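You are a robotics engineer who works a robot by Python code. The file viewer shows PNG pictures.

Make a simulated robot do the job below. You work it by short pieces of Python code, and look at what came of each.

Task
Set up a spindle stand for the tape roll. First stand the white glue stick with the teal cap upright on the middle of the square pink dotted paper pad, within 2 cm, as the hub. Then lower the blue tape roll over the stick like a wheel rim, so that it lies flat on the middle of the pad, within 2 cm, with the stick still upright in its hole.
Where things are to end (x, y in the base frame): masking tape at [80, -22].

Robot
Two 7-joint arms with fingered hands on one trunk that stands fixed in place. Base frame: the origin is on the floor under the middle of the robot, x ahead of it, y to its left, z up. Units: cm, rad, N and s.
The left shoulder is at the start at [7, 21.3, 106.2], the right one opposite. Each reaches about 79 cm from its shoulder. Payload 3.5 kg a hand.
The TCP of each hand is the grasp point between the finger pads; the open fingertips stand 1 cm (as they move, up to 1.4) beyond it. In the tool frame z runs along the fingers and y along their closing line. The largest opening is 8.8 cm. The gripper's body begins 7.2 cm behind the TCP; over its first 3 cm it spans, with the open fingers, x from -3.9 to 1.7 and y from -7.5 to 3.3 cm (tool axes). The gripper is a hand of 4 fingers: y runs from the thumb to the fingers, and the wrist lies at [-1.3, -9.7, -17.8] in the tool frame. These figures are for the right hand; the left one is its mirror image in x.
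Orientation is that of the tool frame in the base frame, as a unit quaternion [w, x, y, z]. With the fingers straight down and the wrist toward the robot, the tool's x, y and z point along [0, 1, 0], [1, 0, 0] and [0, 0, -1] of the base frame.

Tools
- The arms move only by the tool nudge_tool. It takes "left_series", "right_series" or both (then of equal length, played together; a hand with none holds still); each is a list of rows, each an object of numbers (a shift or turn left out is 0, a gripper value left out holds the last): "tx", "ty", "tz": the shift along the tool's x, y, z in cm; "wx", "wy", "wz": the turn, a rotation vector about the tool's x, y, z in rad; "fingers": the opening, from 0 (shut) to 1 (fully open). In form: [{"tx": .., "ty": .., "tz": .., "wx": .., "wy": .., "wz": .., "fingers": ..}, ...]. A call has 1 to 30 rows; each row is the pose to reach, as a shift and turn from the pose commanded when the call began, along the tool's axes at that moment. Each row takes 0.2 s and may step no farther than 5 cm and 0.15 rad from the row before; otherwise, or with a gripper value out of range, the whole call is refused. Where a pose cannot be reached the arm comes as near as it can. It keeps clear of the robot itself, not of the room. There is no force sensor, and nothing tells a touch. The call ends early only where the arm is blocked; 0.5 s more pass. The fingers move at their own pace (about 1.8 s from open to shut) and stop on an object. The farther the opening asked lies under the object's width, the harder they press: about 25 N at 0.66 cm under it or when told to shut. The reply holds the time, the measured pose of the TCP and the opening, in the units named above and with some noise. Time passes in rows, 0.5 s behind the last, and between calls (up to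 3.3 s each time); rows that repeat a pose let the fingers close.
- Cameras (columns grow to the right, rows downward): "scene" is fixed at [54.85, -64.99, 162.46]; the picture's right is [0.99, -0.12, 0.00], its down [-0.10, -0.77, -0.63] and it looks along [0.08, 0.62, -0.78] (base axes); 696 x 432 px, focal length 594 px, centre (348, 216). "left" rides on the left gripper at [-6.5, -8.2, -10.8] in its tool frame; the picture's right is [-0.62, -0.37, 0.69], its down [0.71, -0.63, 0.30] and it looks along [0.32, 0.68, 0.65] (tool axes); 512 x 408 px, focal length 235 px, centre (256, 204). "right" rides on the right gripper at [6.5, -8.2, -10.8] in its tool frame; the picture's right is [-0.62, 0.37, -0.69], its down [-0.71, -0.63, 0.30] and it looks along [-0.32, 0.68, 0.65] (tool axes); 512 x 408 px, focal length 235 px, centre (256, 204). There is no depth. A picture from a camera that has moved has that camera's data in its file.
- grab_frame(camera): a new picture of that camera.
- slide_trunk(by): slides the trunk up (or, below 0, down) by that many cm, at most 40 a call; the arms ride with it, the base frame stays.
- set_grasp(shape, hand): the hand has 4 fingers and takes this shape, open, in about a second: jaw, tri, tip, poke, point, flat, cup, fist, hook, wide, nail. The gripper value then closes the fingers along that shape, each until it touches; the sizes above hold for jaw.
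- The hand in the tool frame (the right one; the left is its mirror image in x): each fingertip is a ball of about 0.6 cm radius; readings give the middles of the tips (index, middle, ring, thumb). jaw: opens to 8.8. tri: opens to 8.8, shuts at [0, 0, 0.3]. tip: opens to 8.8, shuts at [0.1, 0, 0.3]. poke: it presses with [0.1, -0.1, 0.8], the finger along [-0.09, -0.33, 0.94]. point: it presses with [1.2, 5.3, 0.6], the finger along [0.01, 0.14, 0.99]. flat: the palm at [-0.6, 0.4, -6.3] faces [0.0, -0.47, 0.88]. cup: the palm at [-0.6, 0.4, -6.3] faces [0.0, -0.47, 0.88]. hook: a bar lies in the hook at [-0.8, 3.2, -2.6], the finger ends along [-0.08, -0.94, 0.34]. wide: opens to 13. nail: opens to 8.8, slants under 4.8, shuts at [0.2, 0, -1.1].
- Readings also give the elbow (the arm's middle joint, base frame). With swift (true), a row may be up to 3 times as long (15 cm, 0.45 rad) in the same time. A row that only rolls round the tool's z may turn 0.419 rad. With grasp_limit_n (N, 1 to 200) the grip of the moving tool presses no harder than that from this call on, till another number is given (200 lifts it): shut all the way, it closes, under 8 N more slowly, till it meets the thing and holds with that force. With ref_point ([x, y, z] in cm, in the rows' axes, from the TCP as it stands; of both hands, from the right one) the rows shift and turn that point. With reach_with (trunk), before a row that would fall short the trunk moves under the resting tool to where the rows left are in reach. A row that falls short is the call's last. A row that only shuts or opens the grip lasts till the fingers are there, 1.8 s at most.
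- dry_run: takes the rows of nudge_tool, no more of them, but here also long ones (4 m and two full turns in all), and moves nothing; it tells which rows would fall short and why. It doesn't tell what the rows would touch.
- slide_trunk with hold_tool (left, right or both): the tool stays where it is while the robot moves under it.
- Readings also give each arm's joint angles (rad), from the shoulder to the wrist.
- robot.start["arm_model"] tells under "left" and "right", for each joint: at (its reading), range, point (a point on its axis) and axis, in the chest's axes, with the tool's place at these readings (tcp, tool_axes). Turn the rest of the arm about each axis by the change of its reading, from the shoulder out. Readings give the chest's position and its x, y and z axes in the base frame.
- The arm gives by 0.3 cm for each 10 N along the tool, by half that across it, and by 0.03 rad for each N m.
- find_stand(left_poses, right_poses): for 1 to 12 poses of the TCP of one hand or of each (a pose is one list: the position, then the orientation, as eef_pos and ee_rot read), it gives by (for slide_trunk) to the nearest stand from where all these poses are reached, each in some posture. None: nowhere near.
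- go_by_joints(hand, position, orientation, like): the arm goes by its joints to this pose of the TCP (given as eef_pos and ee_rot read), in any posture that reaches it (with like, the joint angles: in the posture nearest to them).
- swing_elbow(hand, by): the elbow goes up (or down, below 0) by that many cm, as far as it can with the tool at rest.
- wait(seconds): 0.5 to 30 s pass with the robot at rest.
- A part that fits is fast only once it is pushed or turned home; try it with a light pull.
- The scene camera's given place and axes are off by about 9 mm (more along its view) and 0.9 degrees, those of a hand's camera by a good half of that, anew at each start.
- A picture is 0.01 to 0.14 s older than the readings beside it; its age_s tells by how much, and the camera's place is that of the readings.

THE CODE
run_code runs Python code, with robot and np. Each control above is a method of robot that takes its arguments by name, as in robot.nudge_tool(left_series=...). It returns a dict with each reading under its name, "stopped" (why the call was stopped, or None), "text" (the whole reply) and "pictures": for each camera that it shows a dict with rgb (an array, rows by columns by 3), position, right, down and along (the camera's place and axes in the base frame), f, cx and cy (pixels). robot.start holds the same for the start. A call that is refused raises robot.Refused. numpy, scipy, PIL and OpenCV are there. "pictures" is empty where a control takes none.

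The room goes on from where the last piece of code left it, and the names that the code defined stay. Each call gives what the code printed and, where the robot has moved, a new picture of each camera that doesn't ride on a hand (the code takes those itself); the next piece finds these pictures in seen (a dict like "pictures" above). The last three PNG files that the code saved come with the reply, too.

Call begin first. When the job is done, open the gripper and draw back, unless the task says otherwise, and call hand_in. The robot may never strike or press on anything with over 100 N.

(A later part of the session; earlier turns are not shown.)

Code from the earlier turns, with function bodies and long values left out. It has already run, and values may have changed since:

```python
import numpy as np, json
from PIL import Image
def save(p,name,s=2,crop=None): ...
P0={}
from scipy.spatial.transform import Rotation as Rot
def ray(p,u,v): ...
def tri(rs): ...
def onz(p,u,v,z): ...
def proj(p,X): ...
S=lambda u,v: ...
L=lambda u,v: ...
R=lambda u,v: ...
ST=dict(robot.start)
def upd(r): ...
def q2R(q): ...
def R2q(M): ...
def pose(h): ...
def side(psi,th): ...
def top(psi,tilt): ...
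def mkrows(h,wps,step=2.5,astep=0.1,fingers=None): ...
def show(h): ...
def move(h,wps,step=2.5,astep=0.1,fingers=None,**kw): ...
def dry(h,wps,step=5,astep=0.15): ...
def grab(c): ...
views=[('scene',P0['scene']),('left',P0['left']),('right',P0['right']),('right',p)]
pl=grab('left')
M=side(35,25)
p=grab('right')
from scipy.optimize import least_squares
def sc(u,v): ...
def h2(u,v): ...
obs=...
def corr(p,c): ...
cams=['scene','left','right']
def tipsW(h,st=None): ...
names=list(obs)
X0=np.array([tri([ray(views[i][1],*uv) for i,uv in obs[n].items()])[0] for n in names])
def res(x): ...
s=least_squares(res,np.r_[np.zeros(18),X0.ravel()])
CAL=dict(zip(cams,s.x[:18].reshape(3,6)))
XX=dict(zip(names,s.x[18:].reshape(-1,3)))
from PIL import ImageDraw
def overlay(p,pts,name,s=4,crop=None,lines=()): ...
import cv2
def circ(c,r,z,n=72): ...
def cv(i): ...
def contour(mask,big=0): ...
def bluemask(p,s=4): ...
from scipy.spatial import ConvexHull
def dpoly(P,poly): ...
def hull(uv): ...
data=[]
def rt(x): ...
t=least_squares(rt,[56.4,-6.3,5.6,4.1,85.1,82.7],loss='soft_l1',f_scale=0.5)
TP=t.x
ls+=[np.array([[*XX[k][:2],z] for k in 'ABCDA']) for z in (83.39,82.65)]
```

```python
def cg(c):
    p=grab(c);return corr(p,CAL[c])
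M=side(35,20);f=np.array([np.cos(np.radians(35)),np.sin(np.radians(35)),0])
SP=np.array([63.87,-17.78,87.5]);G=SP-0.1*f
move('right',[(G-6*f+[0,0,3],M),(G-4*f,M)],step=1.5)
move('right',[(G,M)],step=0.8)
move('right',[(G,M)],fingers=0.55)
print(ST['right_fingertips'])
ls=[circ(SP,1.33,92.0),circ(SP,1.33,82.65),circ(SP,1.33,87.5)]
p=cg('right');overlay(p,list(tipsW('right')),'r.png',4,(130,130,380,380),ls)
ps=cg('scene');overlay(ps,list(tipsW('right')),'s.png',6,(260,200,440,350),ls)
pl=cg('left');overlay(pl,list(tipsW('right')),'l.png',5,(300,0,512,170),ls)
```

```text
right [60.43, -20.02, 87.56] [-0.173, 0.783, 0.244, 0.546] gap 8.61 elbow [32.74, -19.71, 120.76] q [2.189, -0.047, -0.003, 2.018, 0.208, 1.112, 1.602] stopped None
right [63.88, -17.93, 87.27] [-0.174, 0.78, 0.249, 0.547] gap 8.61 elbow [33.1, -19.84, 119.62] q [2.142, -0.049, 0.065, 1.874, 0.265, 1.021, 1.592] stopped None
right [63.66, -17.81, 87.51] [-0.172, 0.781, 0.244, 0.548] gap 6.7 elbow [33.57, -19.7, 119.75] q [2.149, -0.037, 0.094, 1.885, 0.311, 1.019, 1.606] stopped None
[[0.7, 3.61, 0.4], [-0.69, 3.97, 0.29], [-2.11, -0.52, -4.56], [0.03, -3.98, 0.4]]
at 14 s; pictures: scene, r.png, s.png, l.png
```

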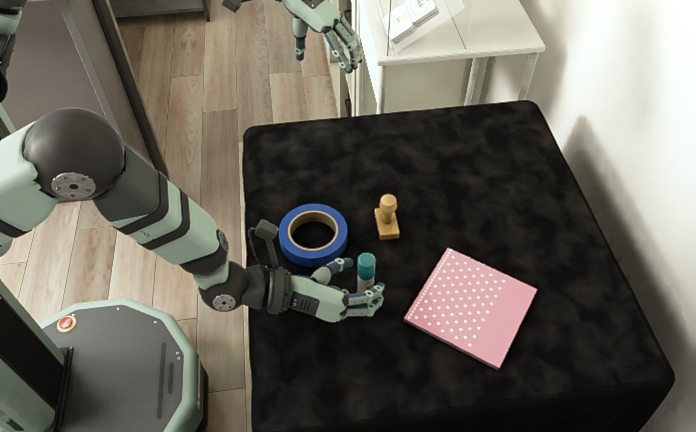

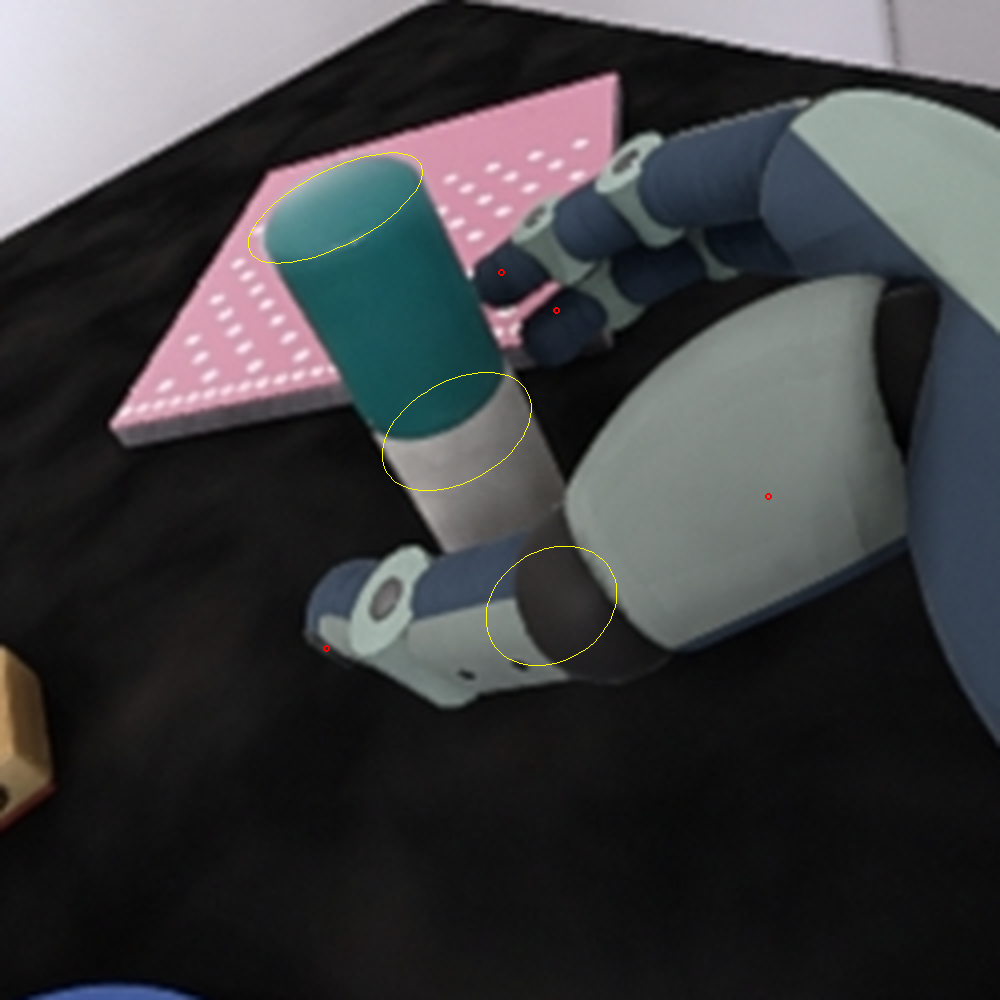

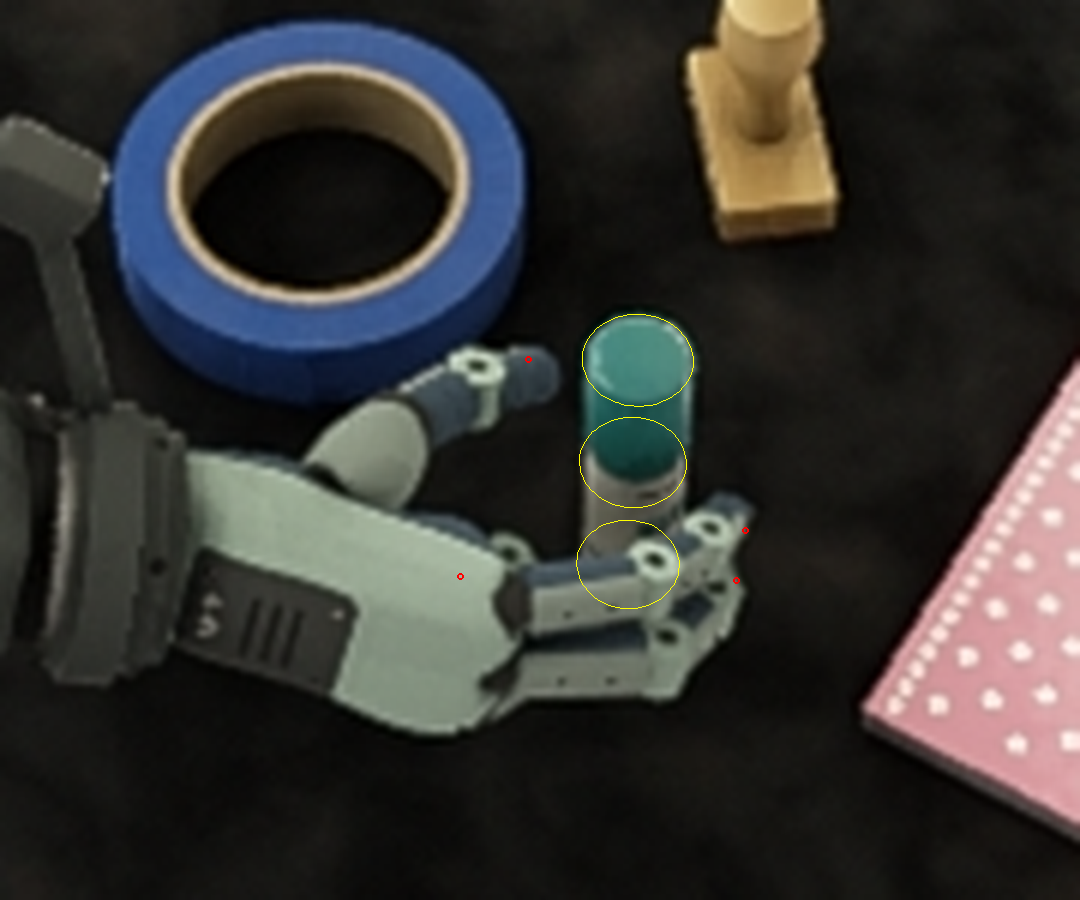

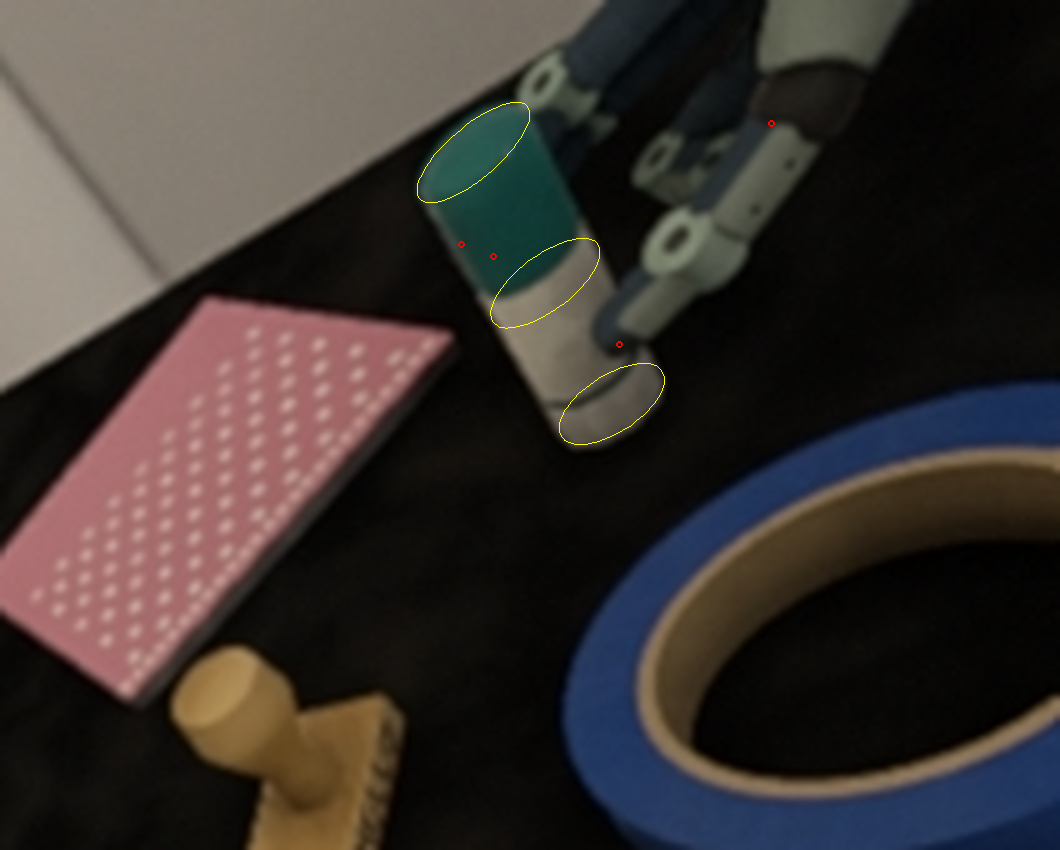

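```python
def fing(h,v,n=3,**kw):
    r=upd(robot.nudge_tool(**{h+'_series':[{'fingers':float(v)}]*n},**kw));show(h);print(ST[h+'_fingertips']);return r
fing('right',0.42,5)
pp,RR=pose('right');print('stick in tool',RR.T@(SP-pp))
T=tipsW('right');print(T,np.linalg.norm(T[:,:2]-SP[:2],axis=1)-0.6-1.3, (T-SP)@f)
p=cg('right');overlay(p,list(tipsW('right')),'r.png',4,(130,130,380,380),ls)
ps=cg('scene');overlay(ps,list(tipsW('right')),'s.png',8,(300,230,420,340),ls)
```

```text
right [63.66, -17.81, 87.5] [-0.172, 0.781, 0.244, 0.548] gap 3.65 elbow [33.57, -19.7, 119.75] q [2.149, -0.037, 0.094, 1.885, 0.311, 1.019, 1.606] stopped None
[[0.71, 2.38, 0.41], [-0.81, 2.35, 0.36], [-2.11, -0.52, -4.56], [-0.03, -2.53, 0.23]]
stick in tool [0.065 0.095 0.178]
[[ 65.532 -19.409  88.025]
 [ 65.051 -19.704  86.613]
 [ 59.25  -20.235  87.066]
 [ 62.387 -15.614  87.397]] [0.427 0.357 3.332 0.725] [ 0.427 -0.136 -5.193  0.028]
at 16 s; pictures: scene, r.png, s.png
```

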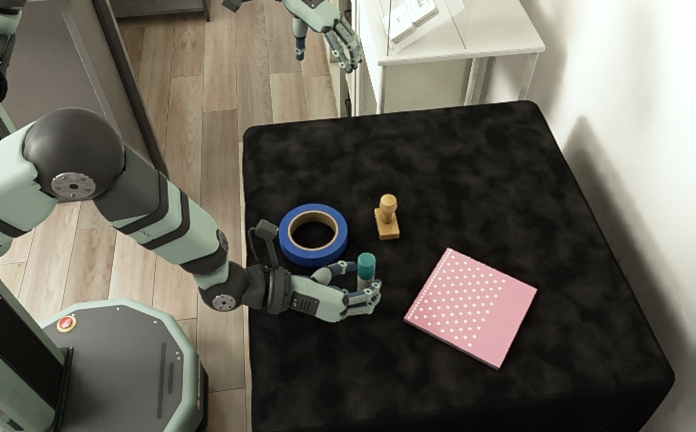

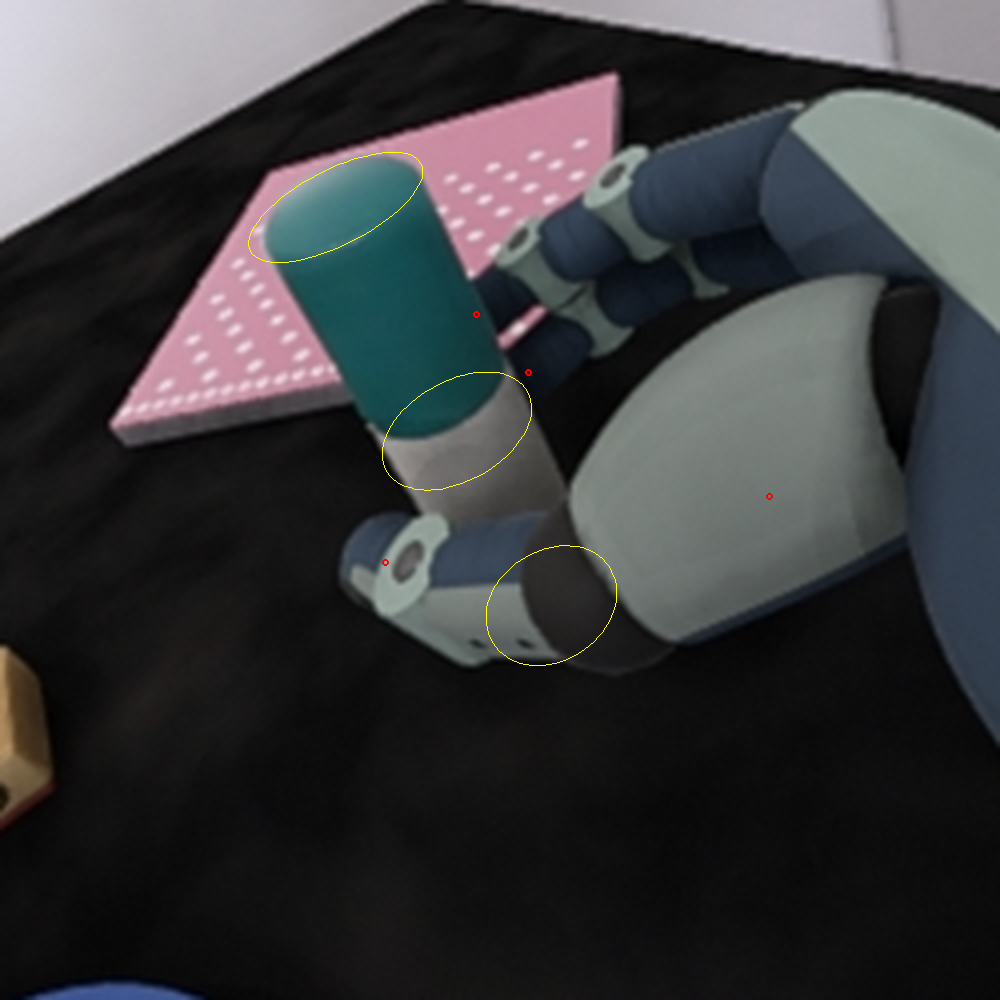

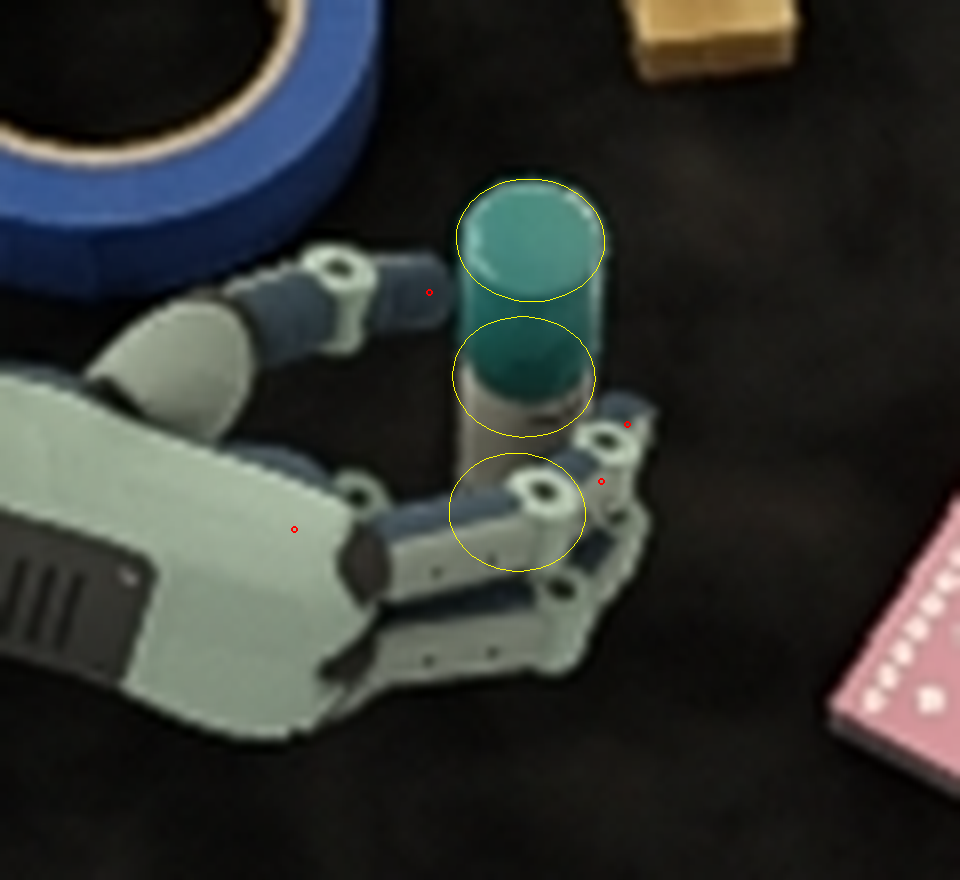

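```python
upd(robot.nudge_tool(right_series=[{'ty':0.15}]*2))
fing('right',0.0,8,grasp_limit_n=6)
upd(robot.wait(seconds=1));show('right');print(ST['right_fingertips'])
p=cg('right');overlay(p,list(tipsW('right')),'r.png',4,(130,130,380,380),ls)
ps=cg('scene');overlay(ps,list(tipsW('right')),'s.png',8,(300,230,420,340),ls)
pl=cg('left');overlay(pl,list(tipsW('right')),'l.png',7,(350,0,480,120),ls)
```

```text
right [63.64, -17.84, 87.55] [-0.172, 0.781, 0.244, 0.548] gap 1.82 elbow [33.57, -19.7, 119.75] q [2.149, -0.038, 0.089, 1.881, 0.3, 1.018, 1.602] stopped None
[[0.81, 1.4, 0.44], [-0.7, 1.5, 0.29], [-2.11, -0.45, -5.39], [-0.08, -1.89, 0.17]]
right [63.64, -17.84, 87.55] [-0.172, 0.781, 0.244, 0.548] gap 1.82 elbow [33.57, -19.7, 119.75] q [2.149, -0.038, 0.089, 1.881, 0.3, 1.018, 1.602] stopped None
[[0.81, 1.4, 0.44], [-0.7, 1.5, 0.29], [-2.02, -0.41, -5.53], [-0.08, -1.89, 0.17]]
at 20 s; pictures: scene, r.png, s.png, l.png
```

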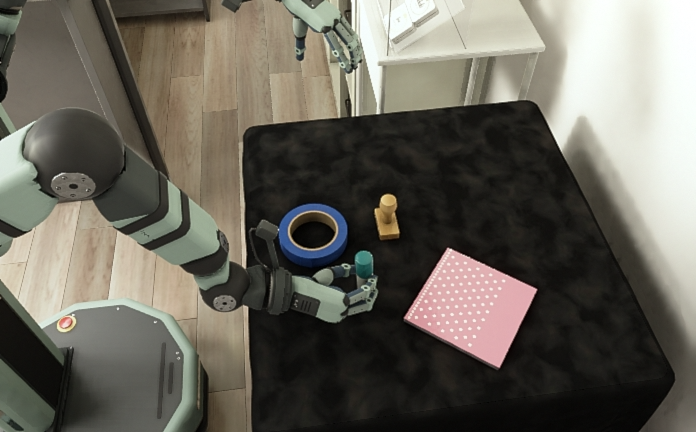

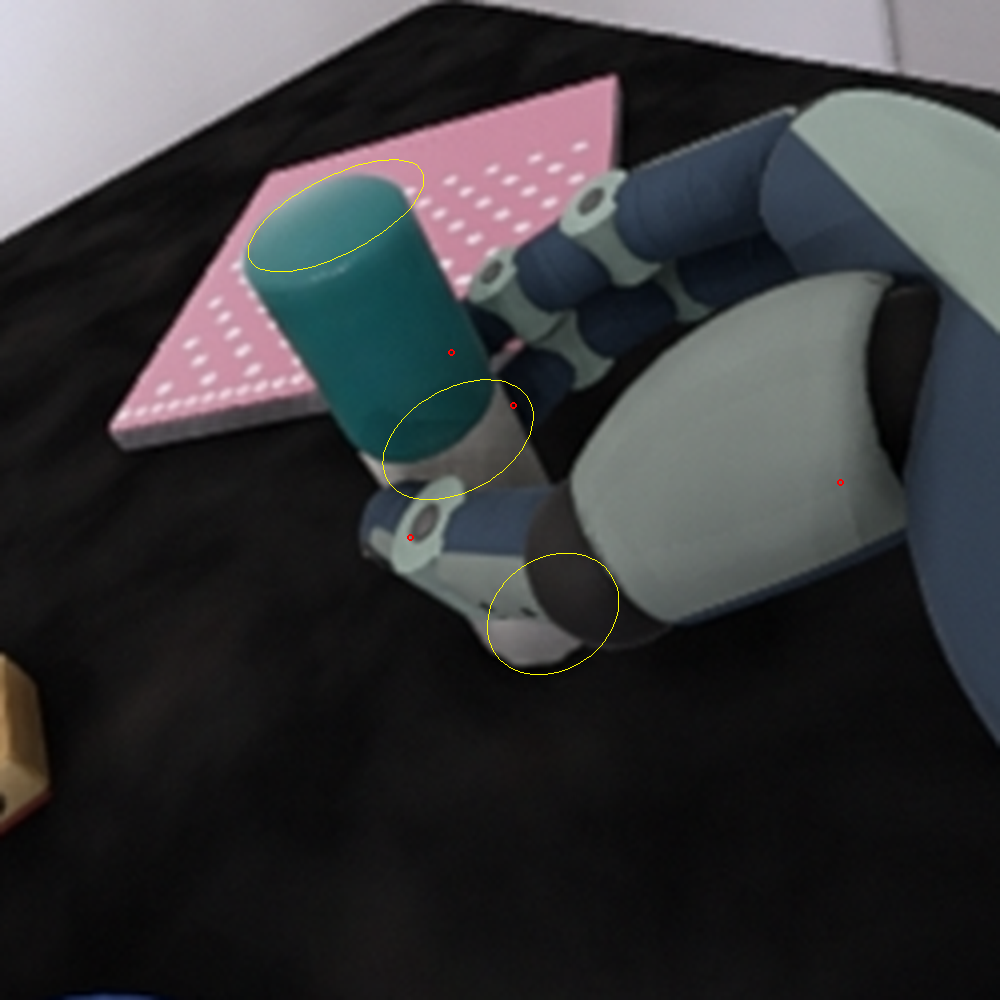

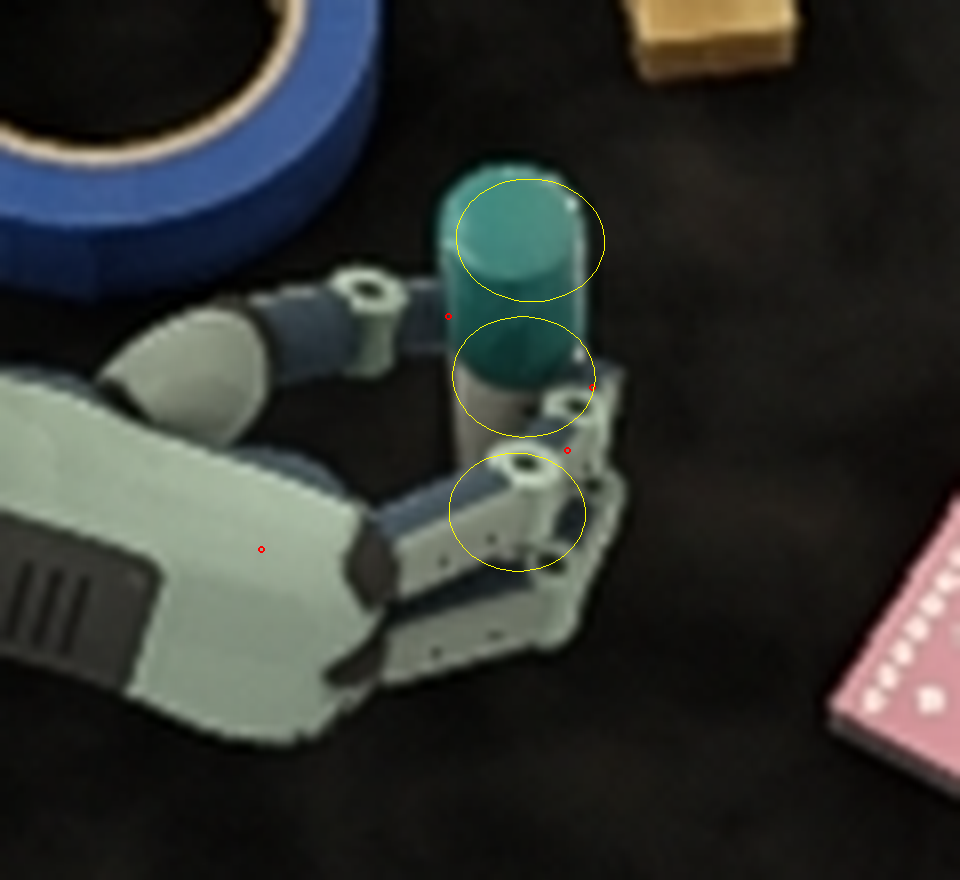

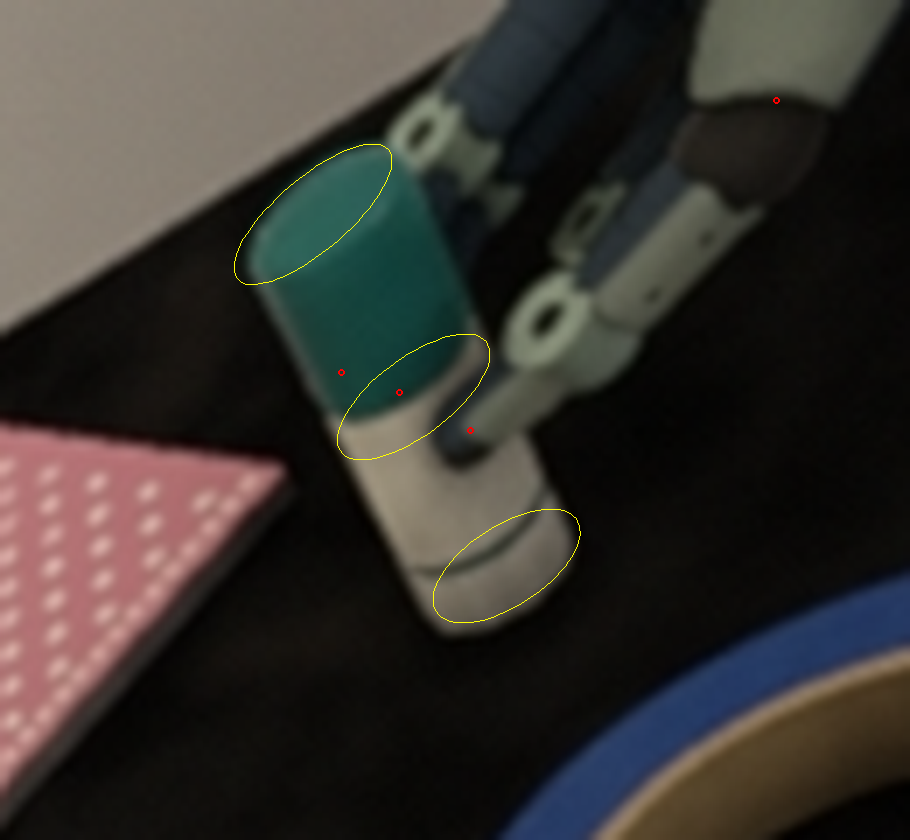

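```python
pp,RR=pose('right');PG=(pp.copy(),RR.copy())
move('right',[(pp+[0,0,4],RR)],step=0.7)
print(ST['right_fingertips'])
pp,RR=pose('right');d=pp-PG[0]
ls=[circ(SP+d,1.3,92.0+d[2]),circ(SP+d,1.3,82.65+d[2])]
p=cg('right');overlay(p,list(tipsW('right')),'r.png',4,(130,130,380,380),ls)
ps=cg('scene');overlay(ps,list(tipsW('right')),'s.png',8,(300,220,420,330),ls)
pl=cg('left');overlay(pl,list(tipsW('right')),'l.png',7,(340,0,470,120),ls)
```

```text
right [63.72, -17.85, 91.51] [-0.172, 0.781, 0.245, 0.548] gap 1.87 elbow [31.5, -19.67, 123.11] q [2.278, -0.052, 0.073, 1.937, 0.267, 0.942, 1.593] stopped None
[[0.69, 1.43, 0.37], [-0.61, 1.39, 0.27], [-2.02, -0.41, -5.53], [0.12, -1.88, 0.17]]
at 22 s; pictures: scene, r.png, s.png, l.png
```

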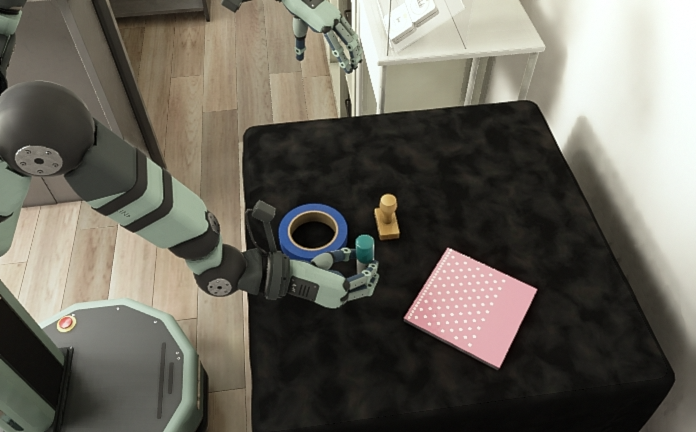

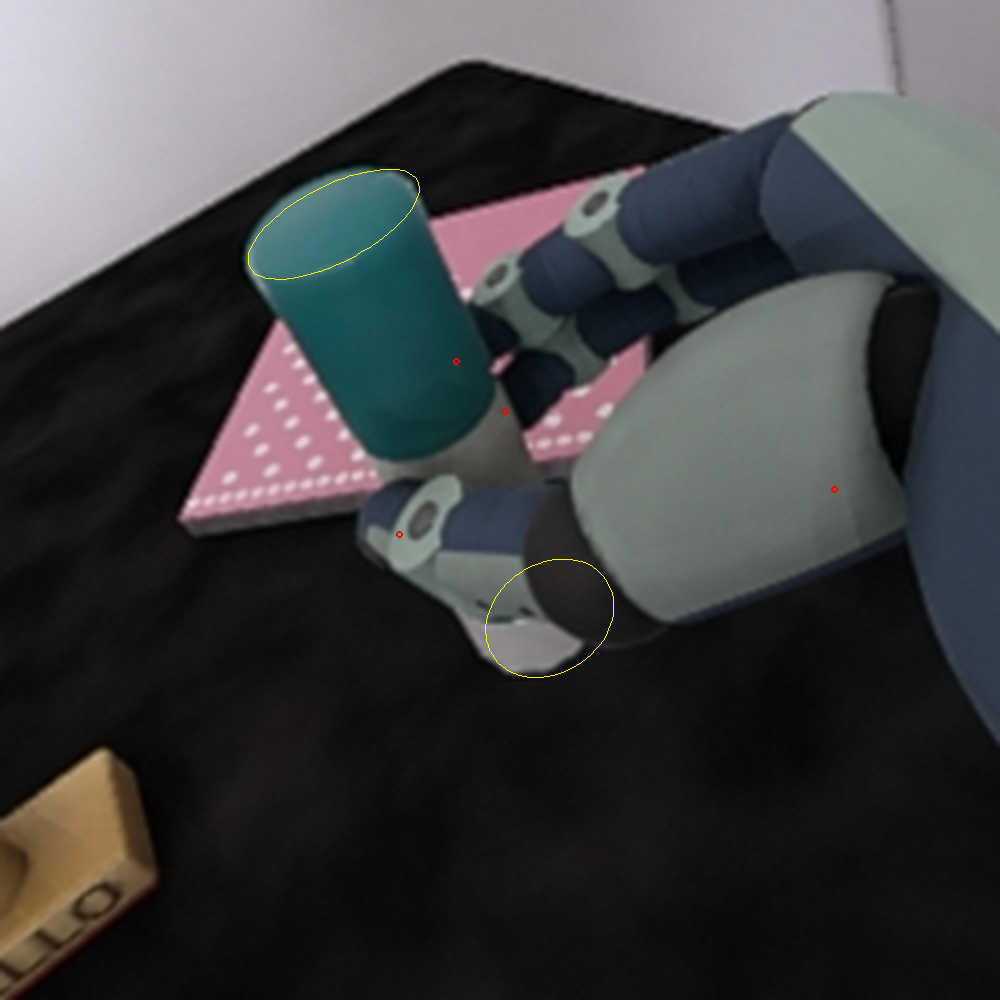

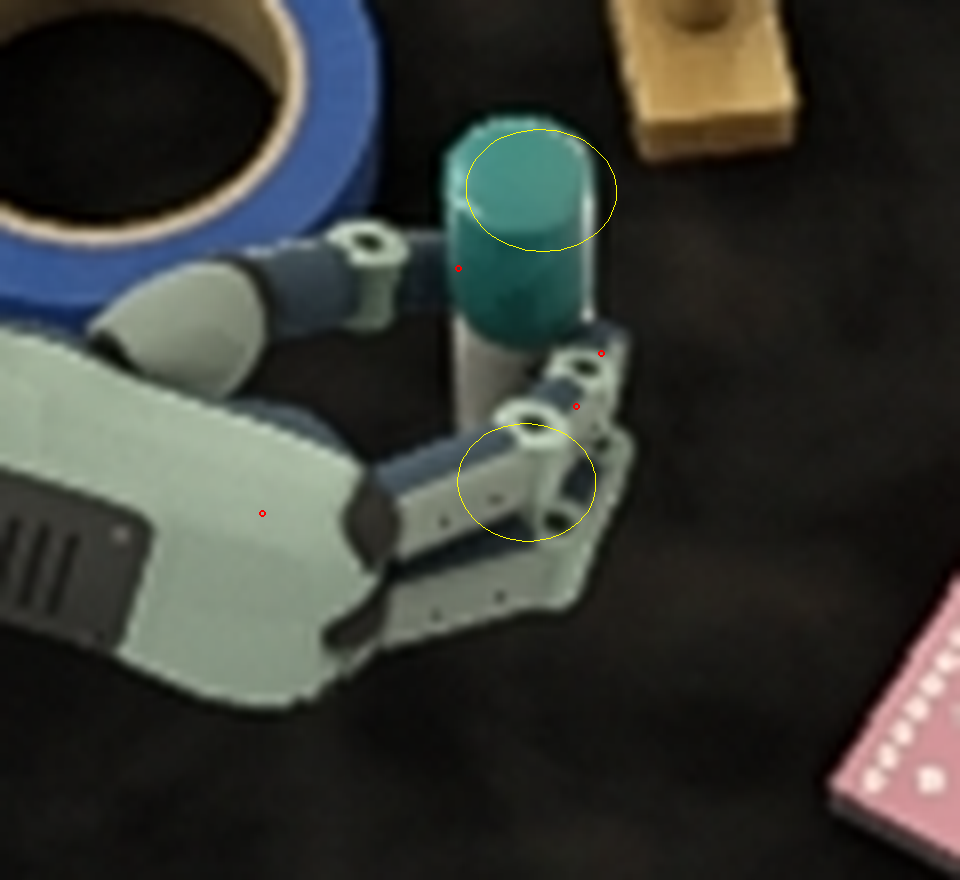

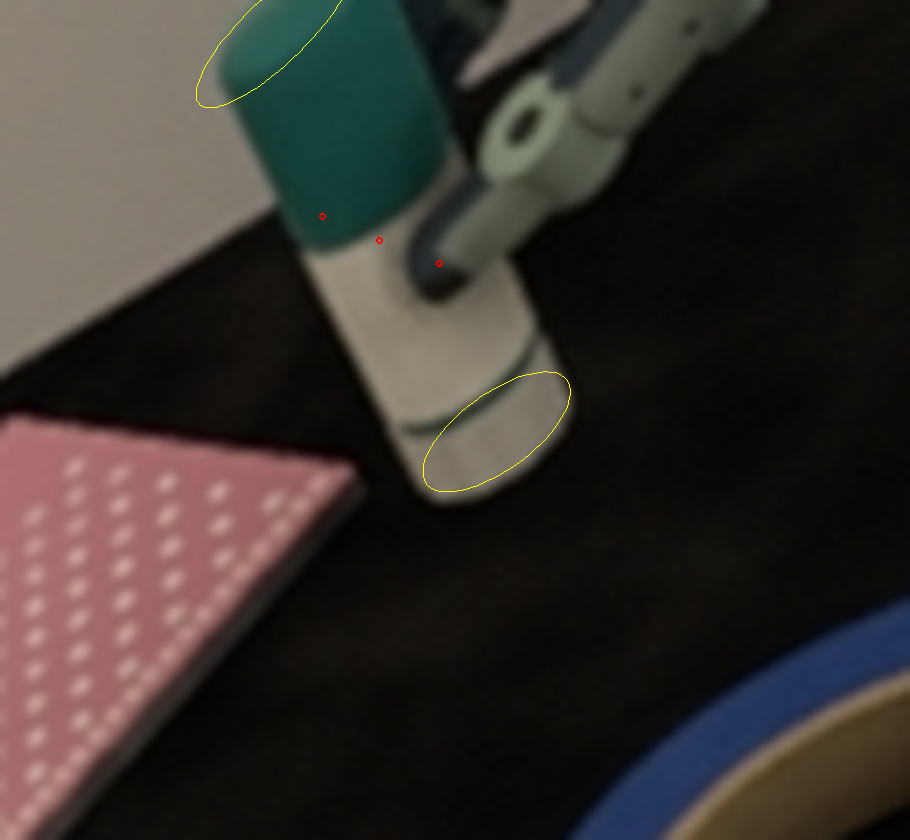

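```python
pp,RR=pose('right')
for n,a,b in [('PIP',(595,203),(533,422)),('DIP',(497,273),(583,368)),('thumbIP',(423,521),(368,243))]:
    X,e=tri([ray(p,130+a[0]/4,130+a[1]/4),ray(ps,300+b[0]/8,220+b[1]/8)]);print(n,RR.T@(X-pp),e)
print('MCP',RR.T@(onz(ps,300+372/8,220+522/8,95.0)-pp))
PAD=np.array([79.8,-22.05,83.39])
tgt=np.array([80.0,-22.1,91.5])
move('right',[(tgt,RR)],step=1.2)
move('left',[([75,4,101],top(-55,20))])
print(ST['right_fingertips'])
pp,RR=pose('right');d=pp-PG[0]
ls=[circ(SP+d,1.3,92.0+d[2]),circ(SP+d,1.3,82.65+d[2]),circ(PAD,1.3,PAD[2]),np.array([XX[k] for k in 'ABCDA'])]
p=cg('right');overlay(p,list(tipsW('right')),'r.png',3,(60,100,400,400),ls)
ps=cg('scene');overlay(ps,list(tipsW('right')),'s.png',6,(380,230,550,380),ls)
pl=cg('left');overlay(pl,list(tipsW('right')),'l.png',2,None,ls)
```

```text
PIP [ 1.748  2.649 -3.137] [0.0, 0.0]
DIP [ 1.609  2.053 -1.168] [0.01, 0.01]
thumbIP [ 0.972 -2.64  -1.779] [0.01, 0.01]
MCP [ 1.217  2.629 -6.896]
right [80.01, -22.14, 91.81] [-0.171, 0.78, 0.246, 0.549] gap 1.83 elbow [35.68, -21.78, 113.31] q [1.916, 0.014, -0.073, 1.044, 0.012, 0.426, 1.429] stopped None
left [73.85, 5.45, 101.37] [0.154, 0.936, 0.313, 0.05] gap 8.75 elbow [36.25, 19.9, 110.63] q [1.794, 0.016, 0.777, 0.185, -0.03, -1.026, -0.969] stopped None
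[[0.69, 1.43, 0.37], [-0.71, 1.45, 0.3], [-2.02, -0.41, -5.53], [0.0, -1.89, 0.18]]
at 28 s; pictures: scene, r.png, s.png, l.png
```

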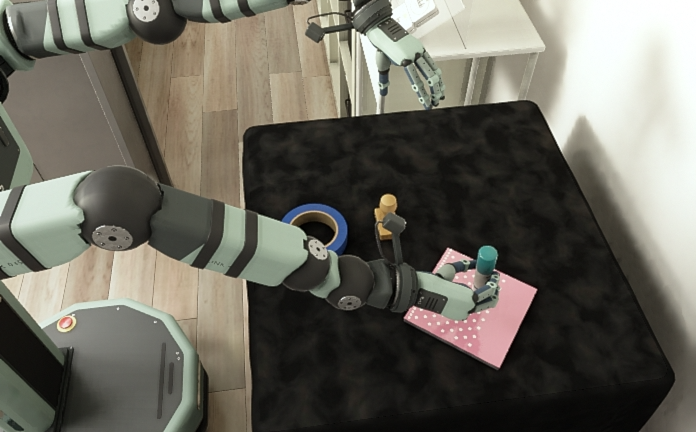

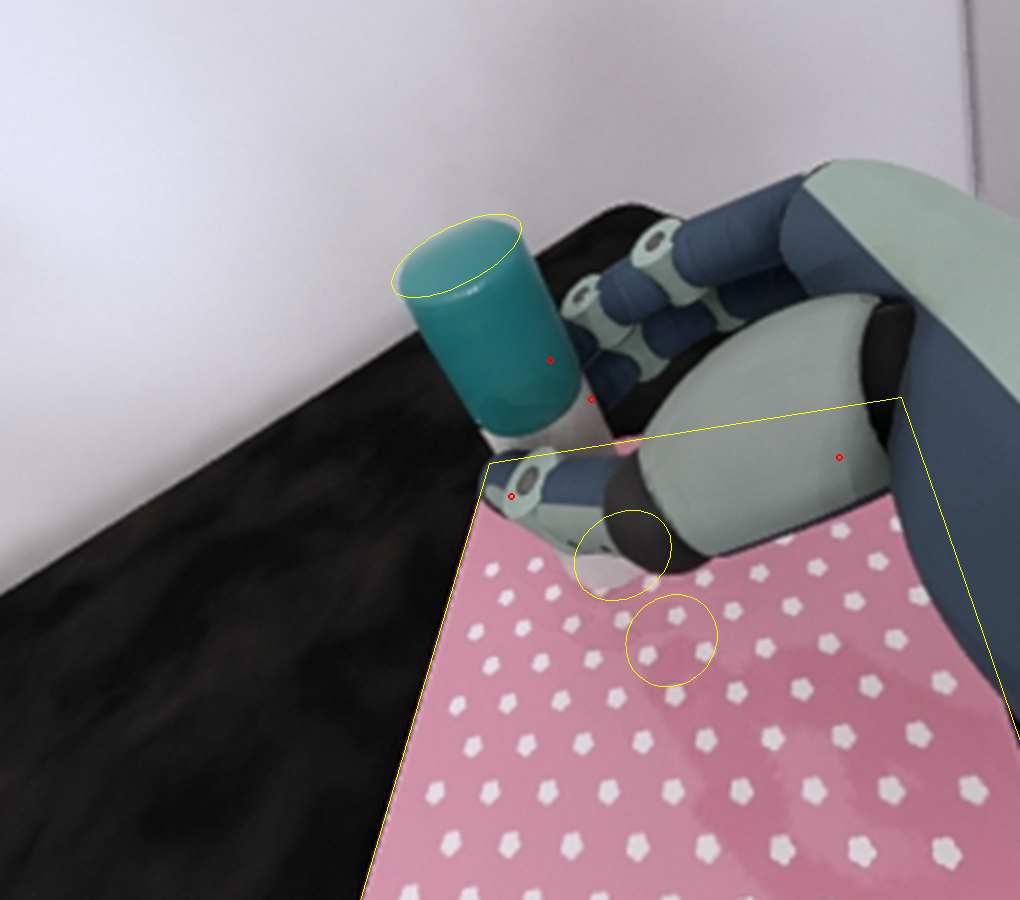

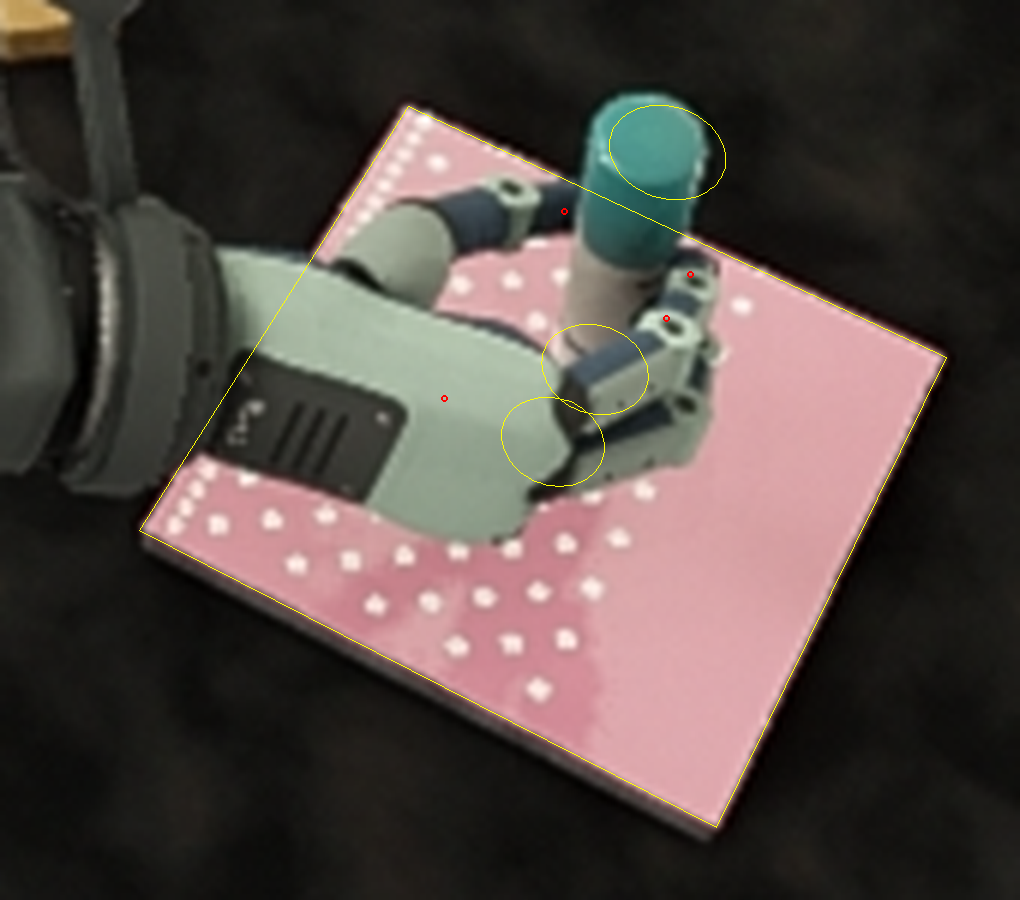

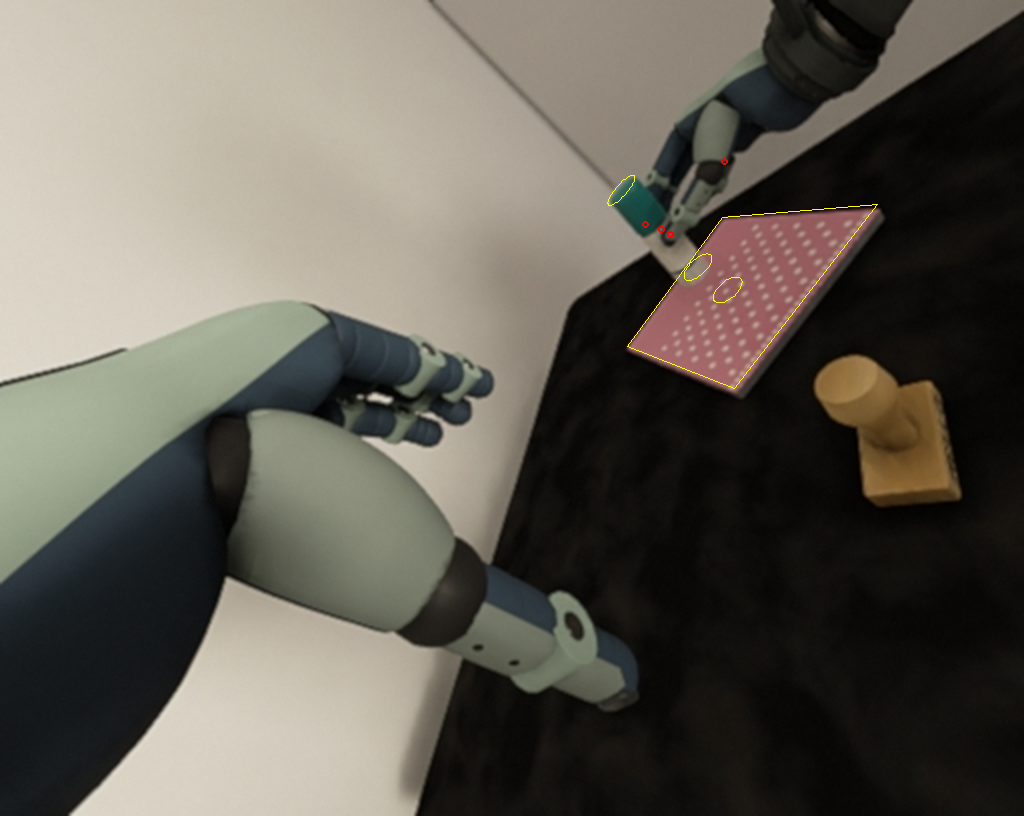

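```python
pp,RR=pose('right')
move('right',[([80.0,-22.15,89.2],PG[1])],step=0.6)
move('right',[([80.0,-22.15,88.25],PG[1])],step=0.2)
print(ST['right_fingertips'])
pp,RR=pose('right');d=pp-PG[0];print(d)
ls=[circ(SP+d,1.3,92.0+d[2]),circ(SP+d,1.3,82.65+d[2]),np.array([XX[k] for k in 'ABCDA'])]
p=cg('right');overlay(p,list(tipsW('right')),'r.png',4,(130,130,380,380),ls)
ps=cg('scene');overlay(ps,list(tipsW('right')),'s.png',6,(380,230,550,380),ls)
pl=cg('left');overlay(pl,[],'l.png',7,(290,70,450,210),[])
```

```text
right [80.07, -22.19, 89.06] [-0.173, 0.783, 0.243, 0.546] gap 1.4 elbow [36.34, -21.99, 111.5] q [1.859, 0.019, -0.065, 1.012, 0.016, 0.447, 1.426] stopped None
right [79.74, -22.13, 88.27] [-0.172, 0.781, 0.245, 0.549] gap 0.0 elbow [36.42, -21.99, 111.11] q [1.84, 0.019, -0.061, 1.011, 0.019, 0.469, 1.426] stopped None
[[0.67, 0.22, 0.27], [-0.81, 0.08, 0.22], [-2.11, -0.52, -5.4], [-0.04, -0.41, 0.25]]
[16.1  -4.29  0.72]
at 31 s; pictures: scene, r.png, s.png, l.png
```

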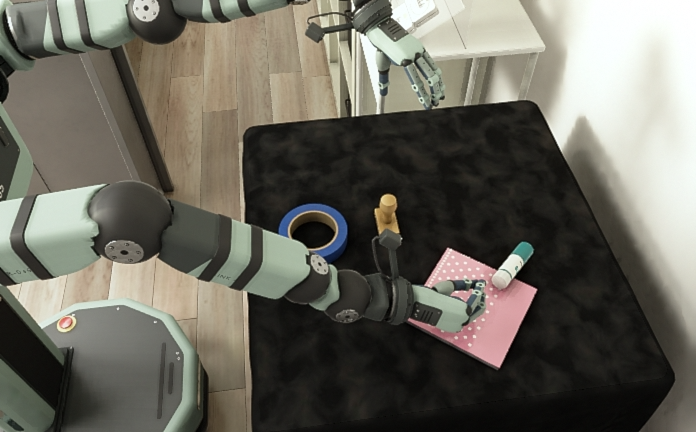

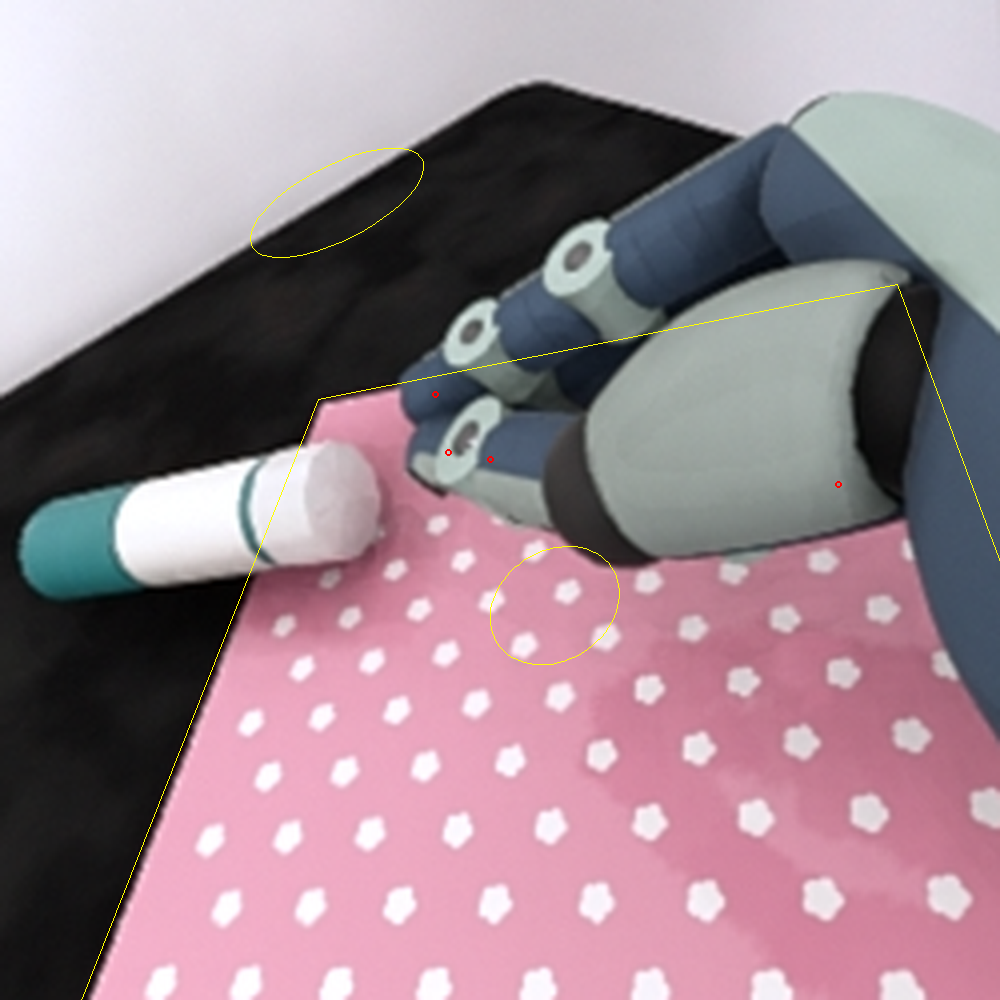

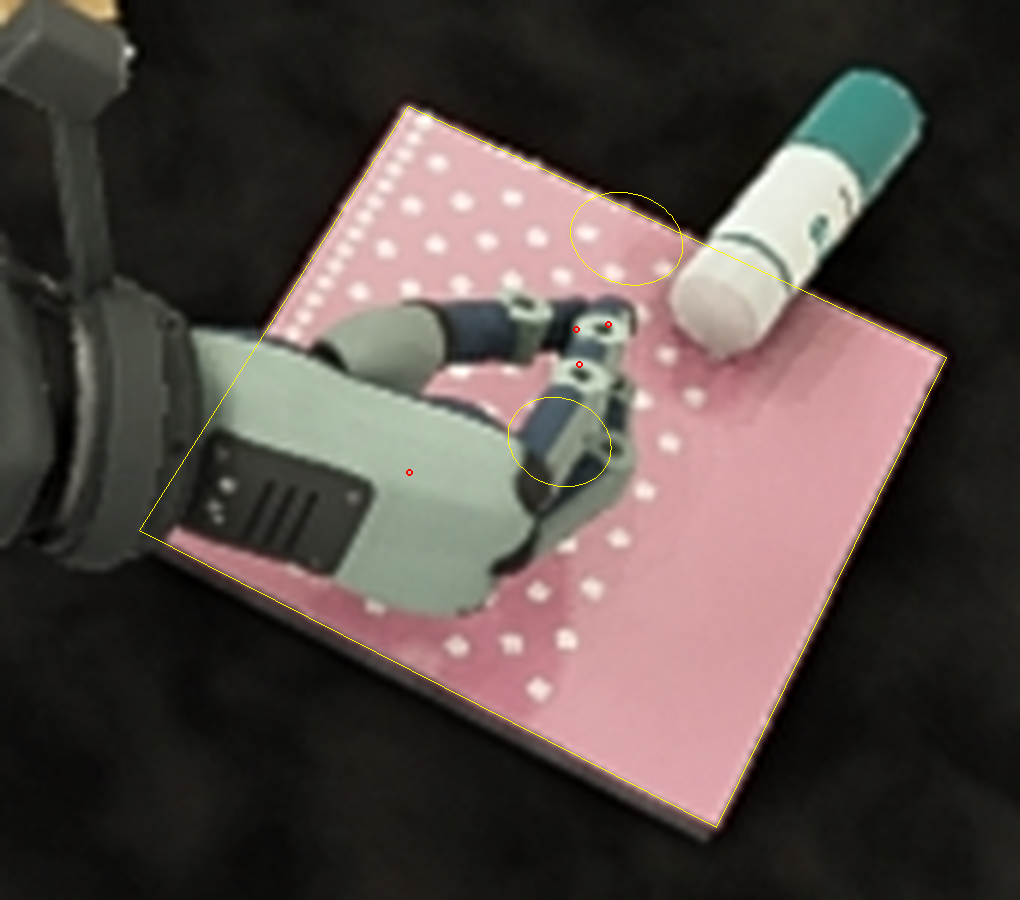

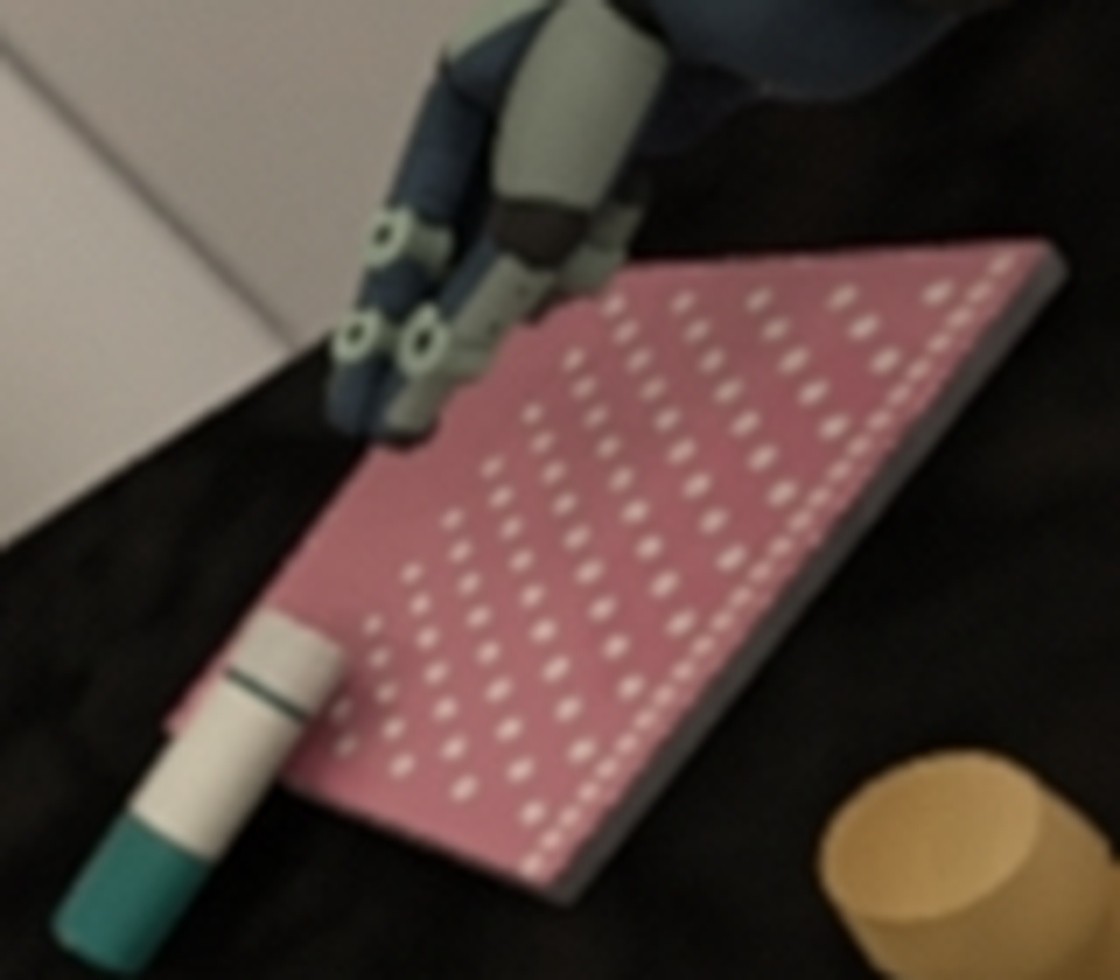

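```python
upd(robot.wait(seconds=1))
p=cg('right');ps=cg('scene');pl=cg('left')
B,e=tri([ray(p,130+340/4,130+505/4),ray(ps,380+715/6,230+322/6),ray(pl,290+308/7,70+632/7)]);print('base',B,e)
C,e=tri([ray(p,130+45/4,130+552/4),ray(ps,380+880/6,230+108/6),ray(pl,290+95/7,70+945/7)]);print('cap',C,e,np.linalg.norm(C-B))
def cyl(B,C,r=1.27):
    a=(C-B)/np.linalg.norm(C-B);u=np.cross(a,[0.3,0.1,1]);u/=np.linalg.norm(u);v=np.cross(a,u);t=np.linspace(0,2*np.pi,37)[:,None]
    return [X+r*(np.cos(t)*u+np.sin(t)*v) for X in (B,C)]
ls=cyl(B,C)
overlay(p,[],'r.png',6,(110,190,280,330),ls);overlay(ps,[],'s.png',8,(450,220,560,320),ls);overlay(pl,[],'l.png',8,(280,110,400,230),ls)
```

```text
base [ 84.41 -19.91  84.84] [0.07, 0.07, 0.06]
cap [ 91.27 -13.17  83.73] [0.11, 0.12, 0.02] 9.68087289452764
at 32 s; pictures: scene, r.png, s.png, l.png
```

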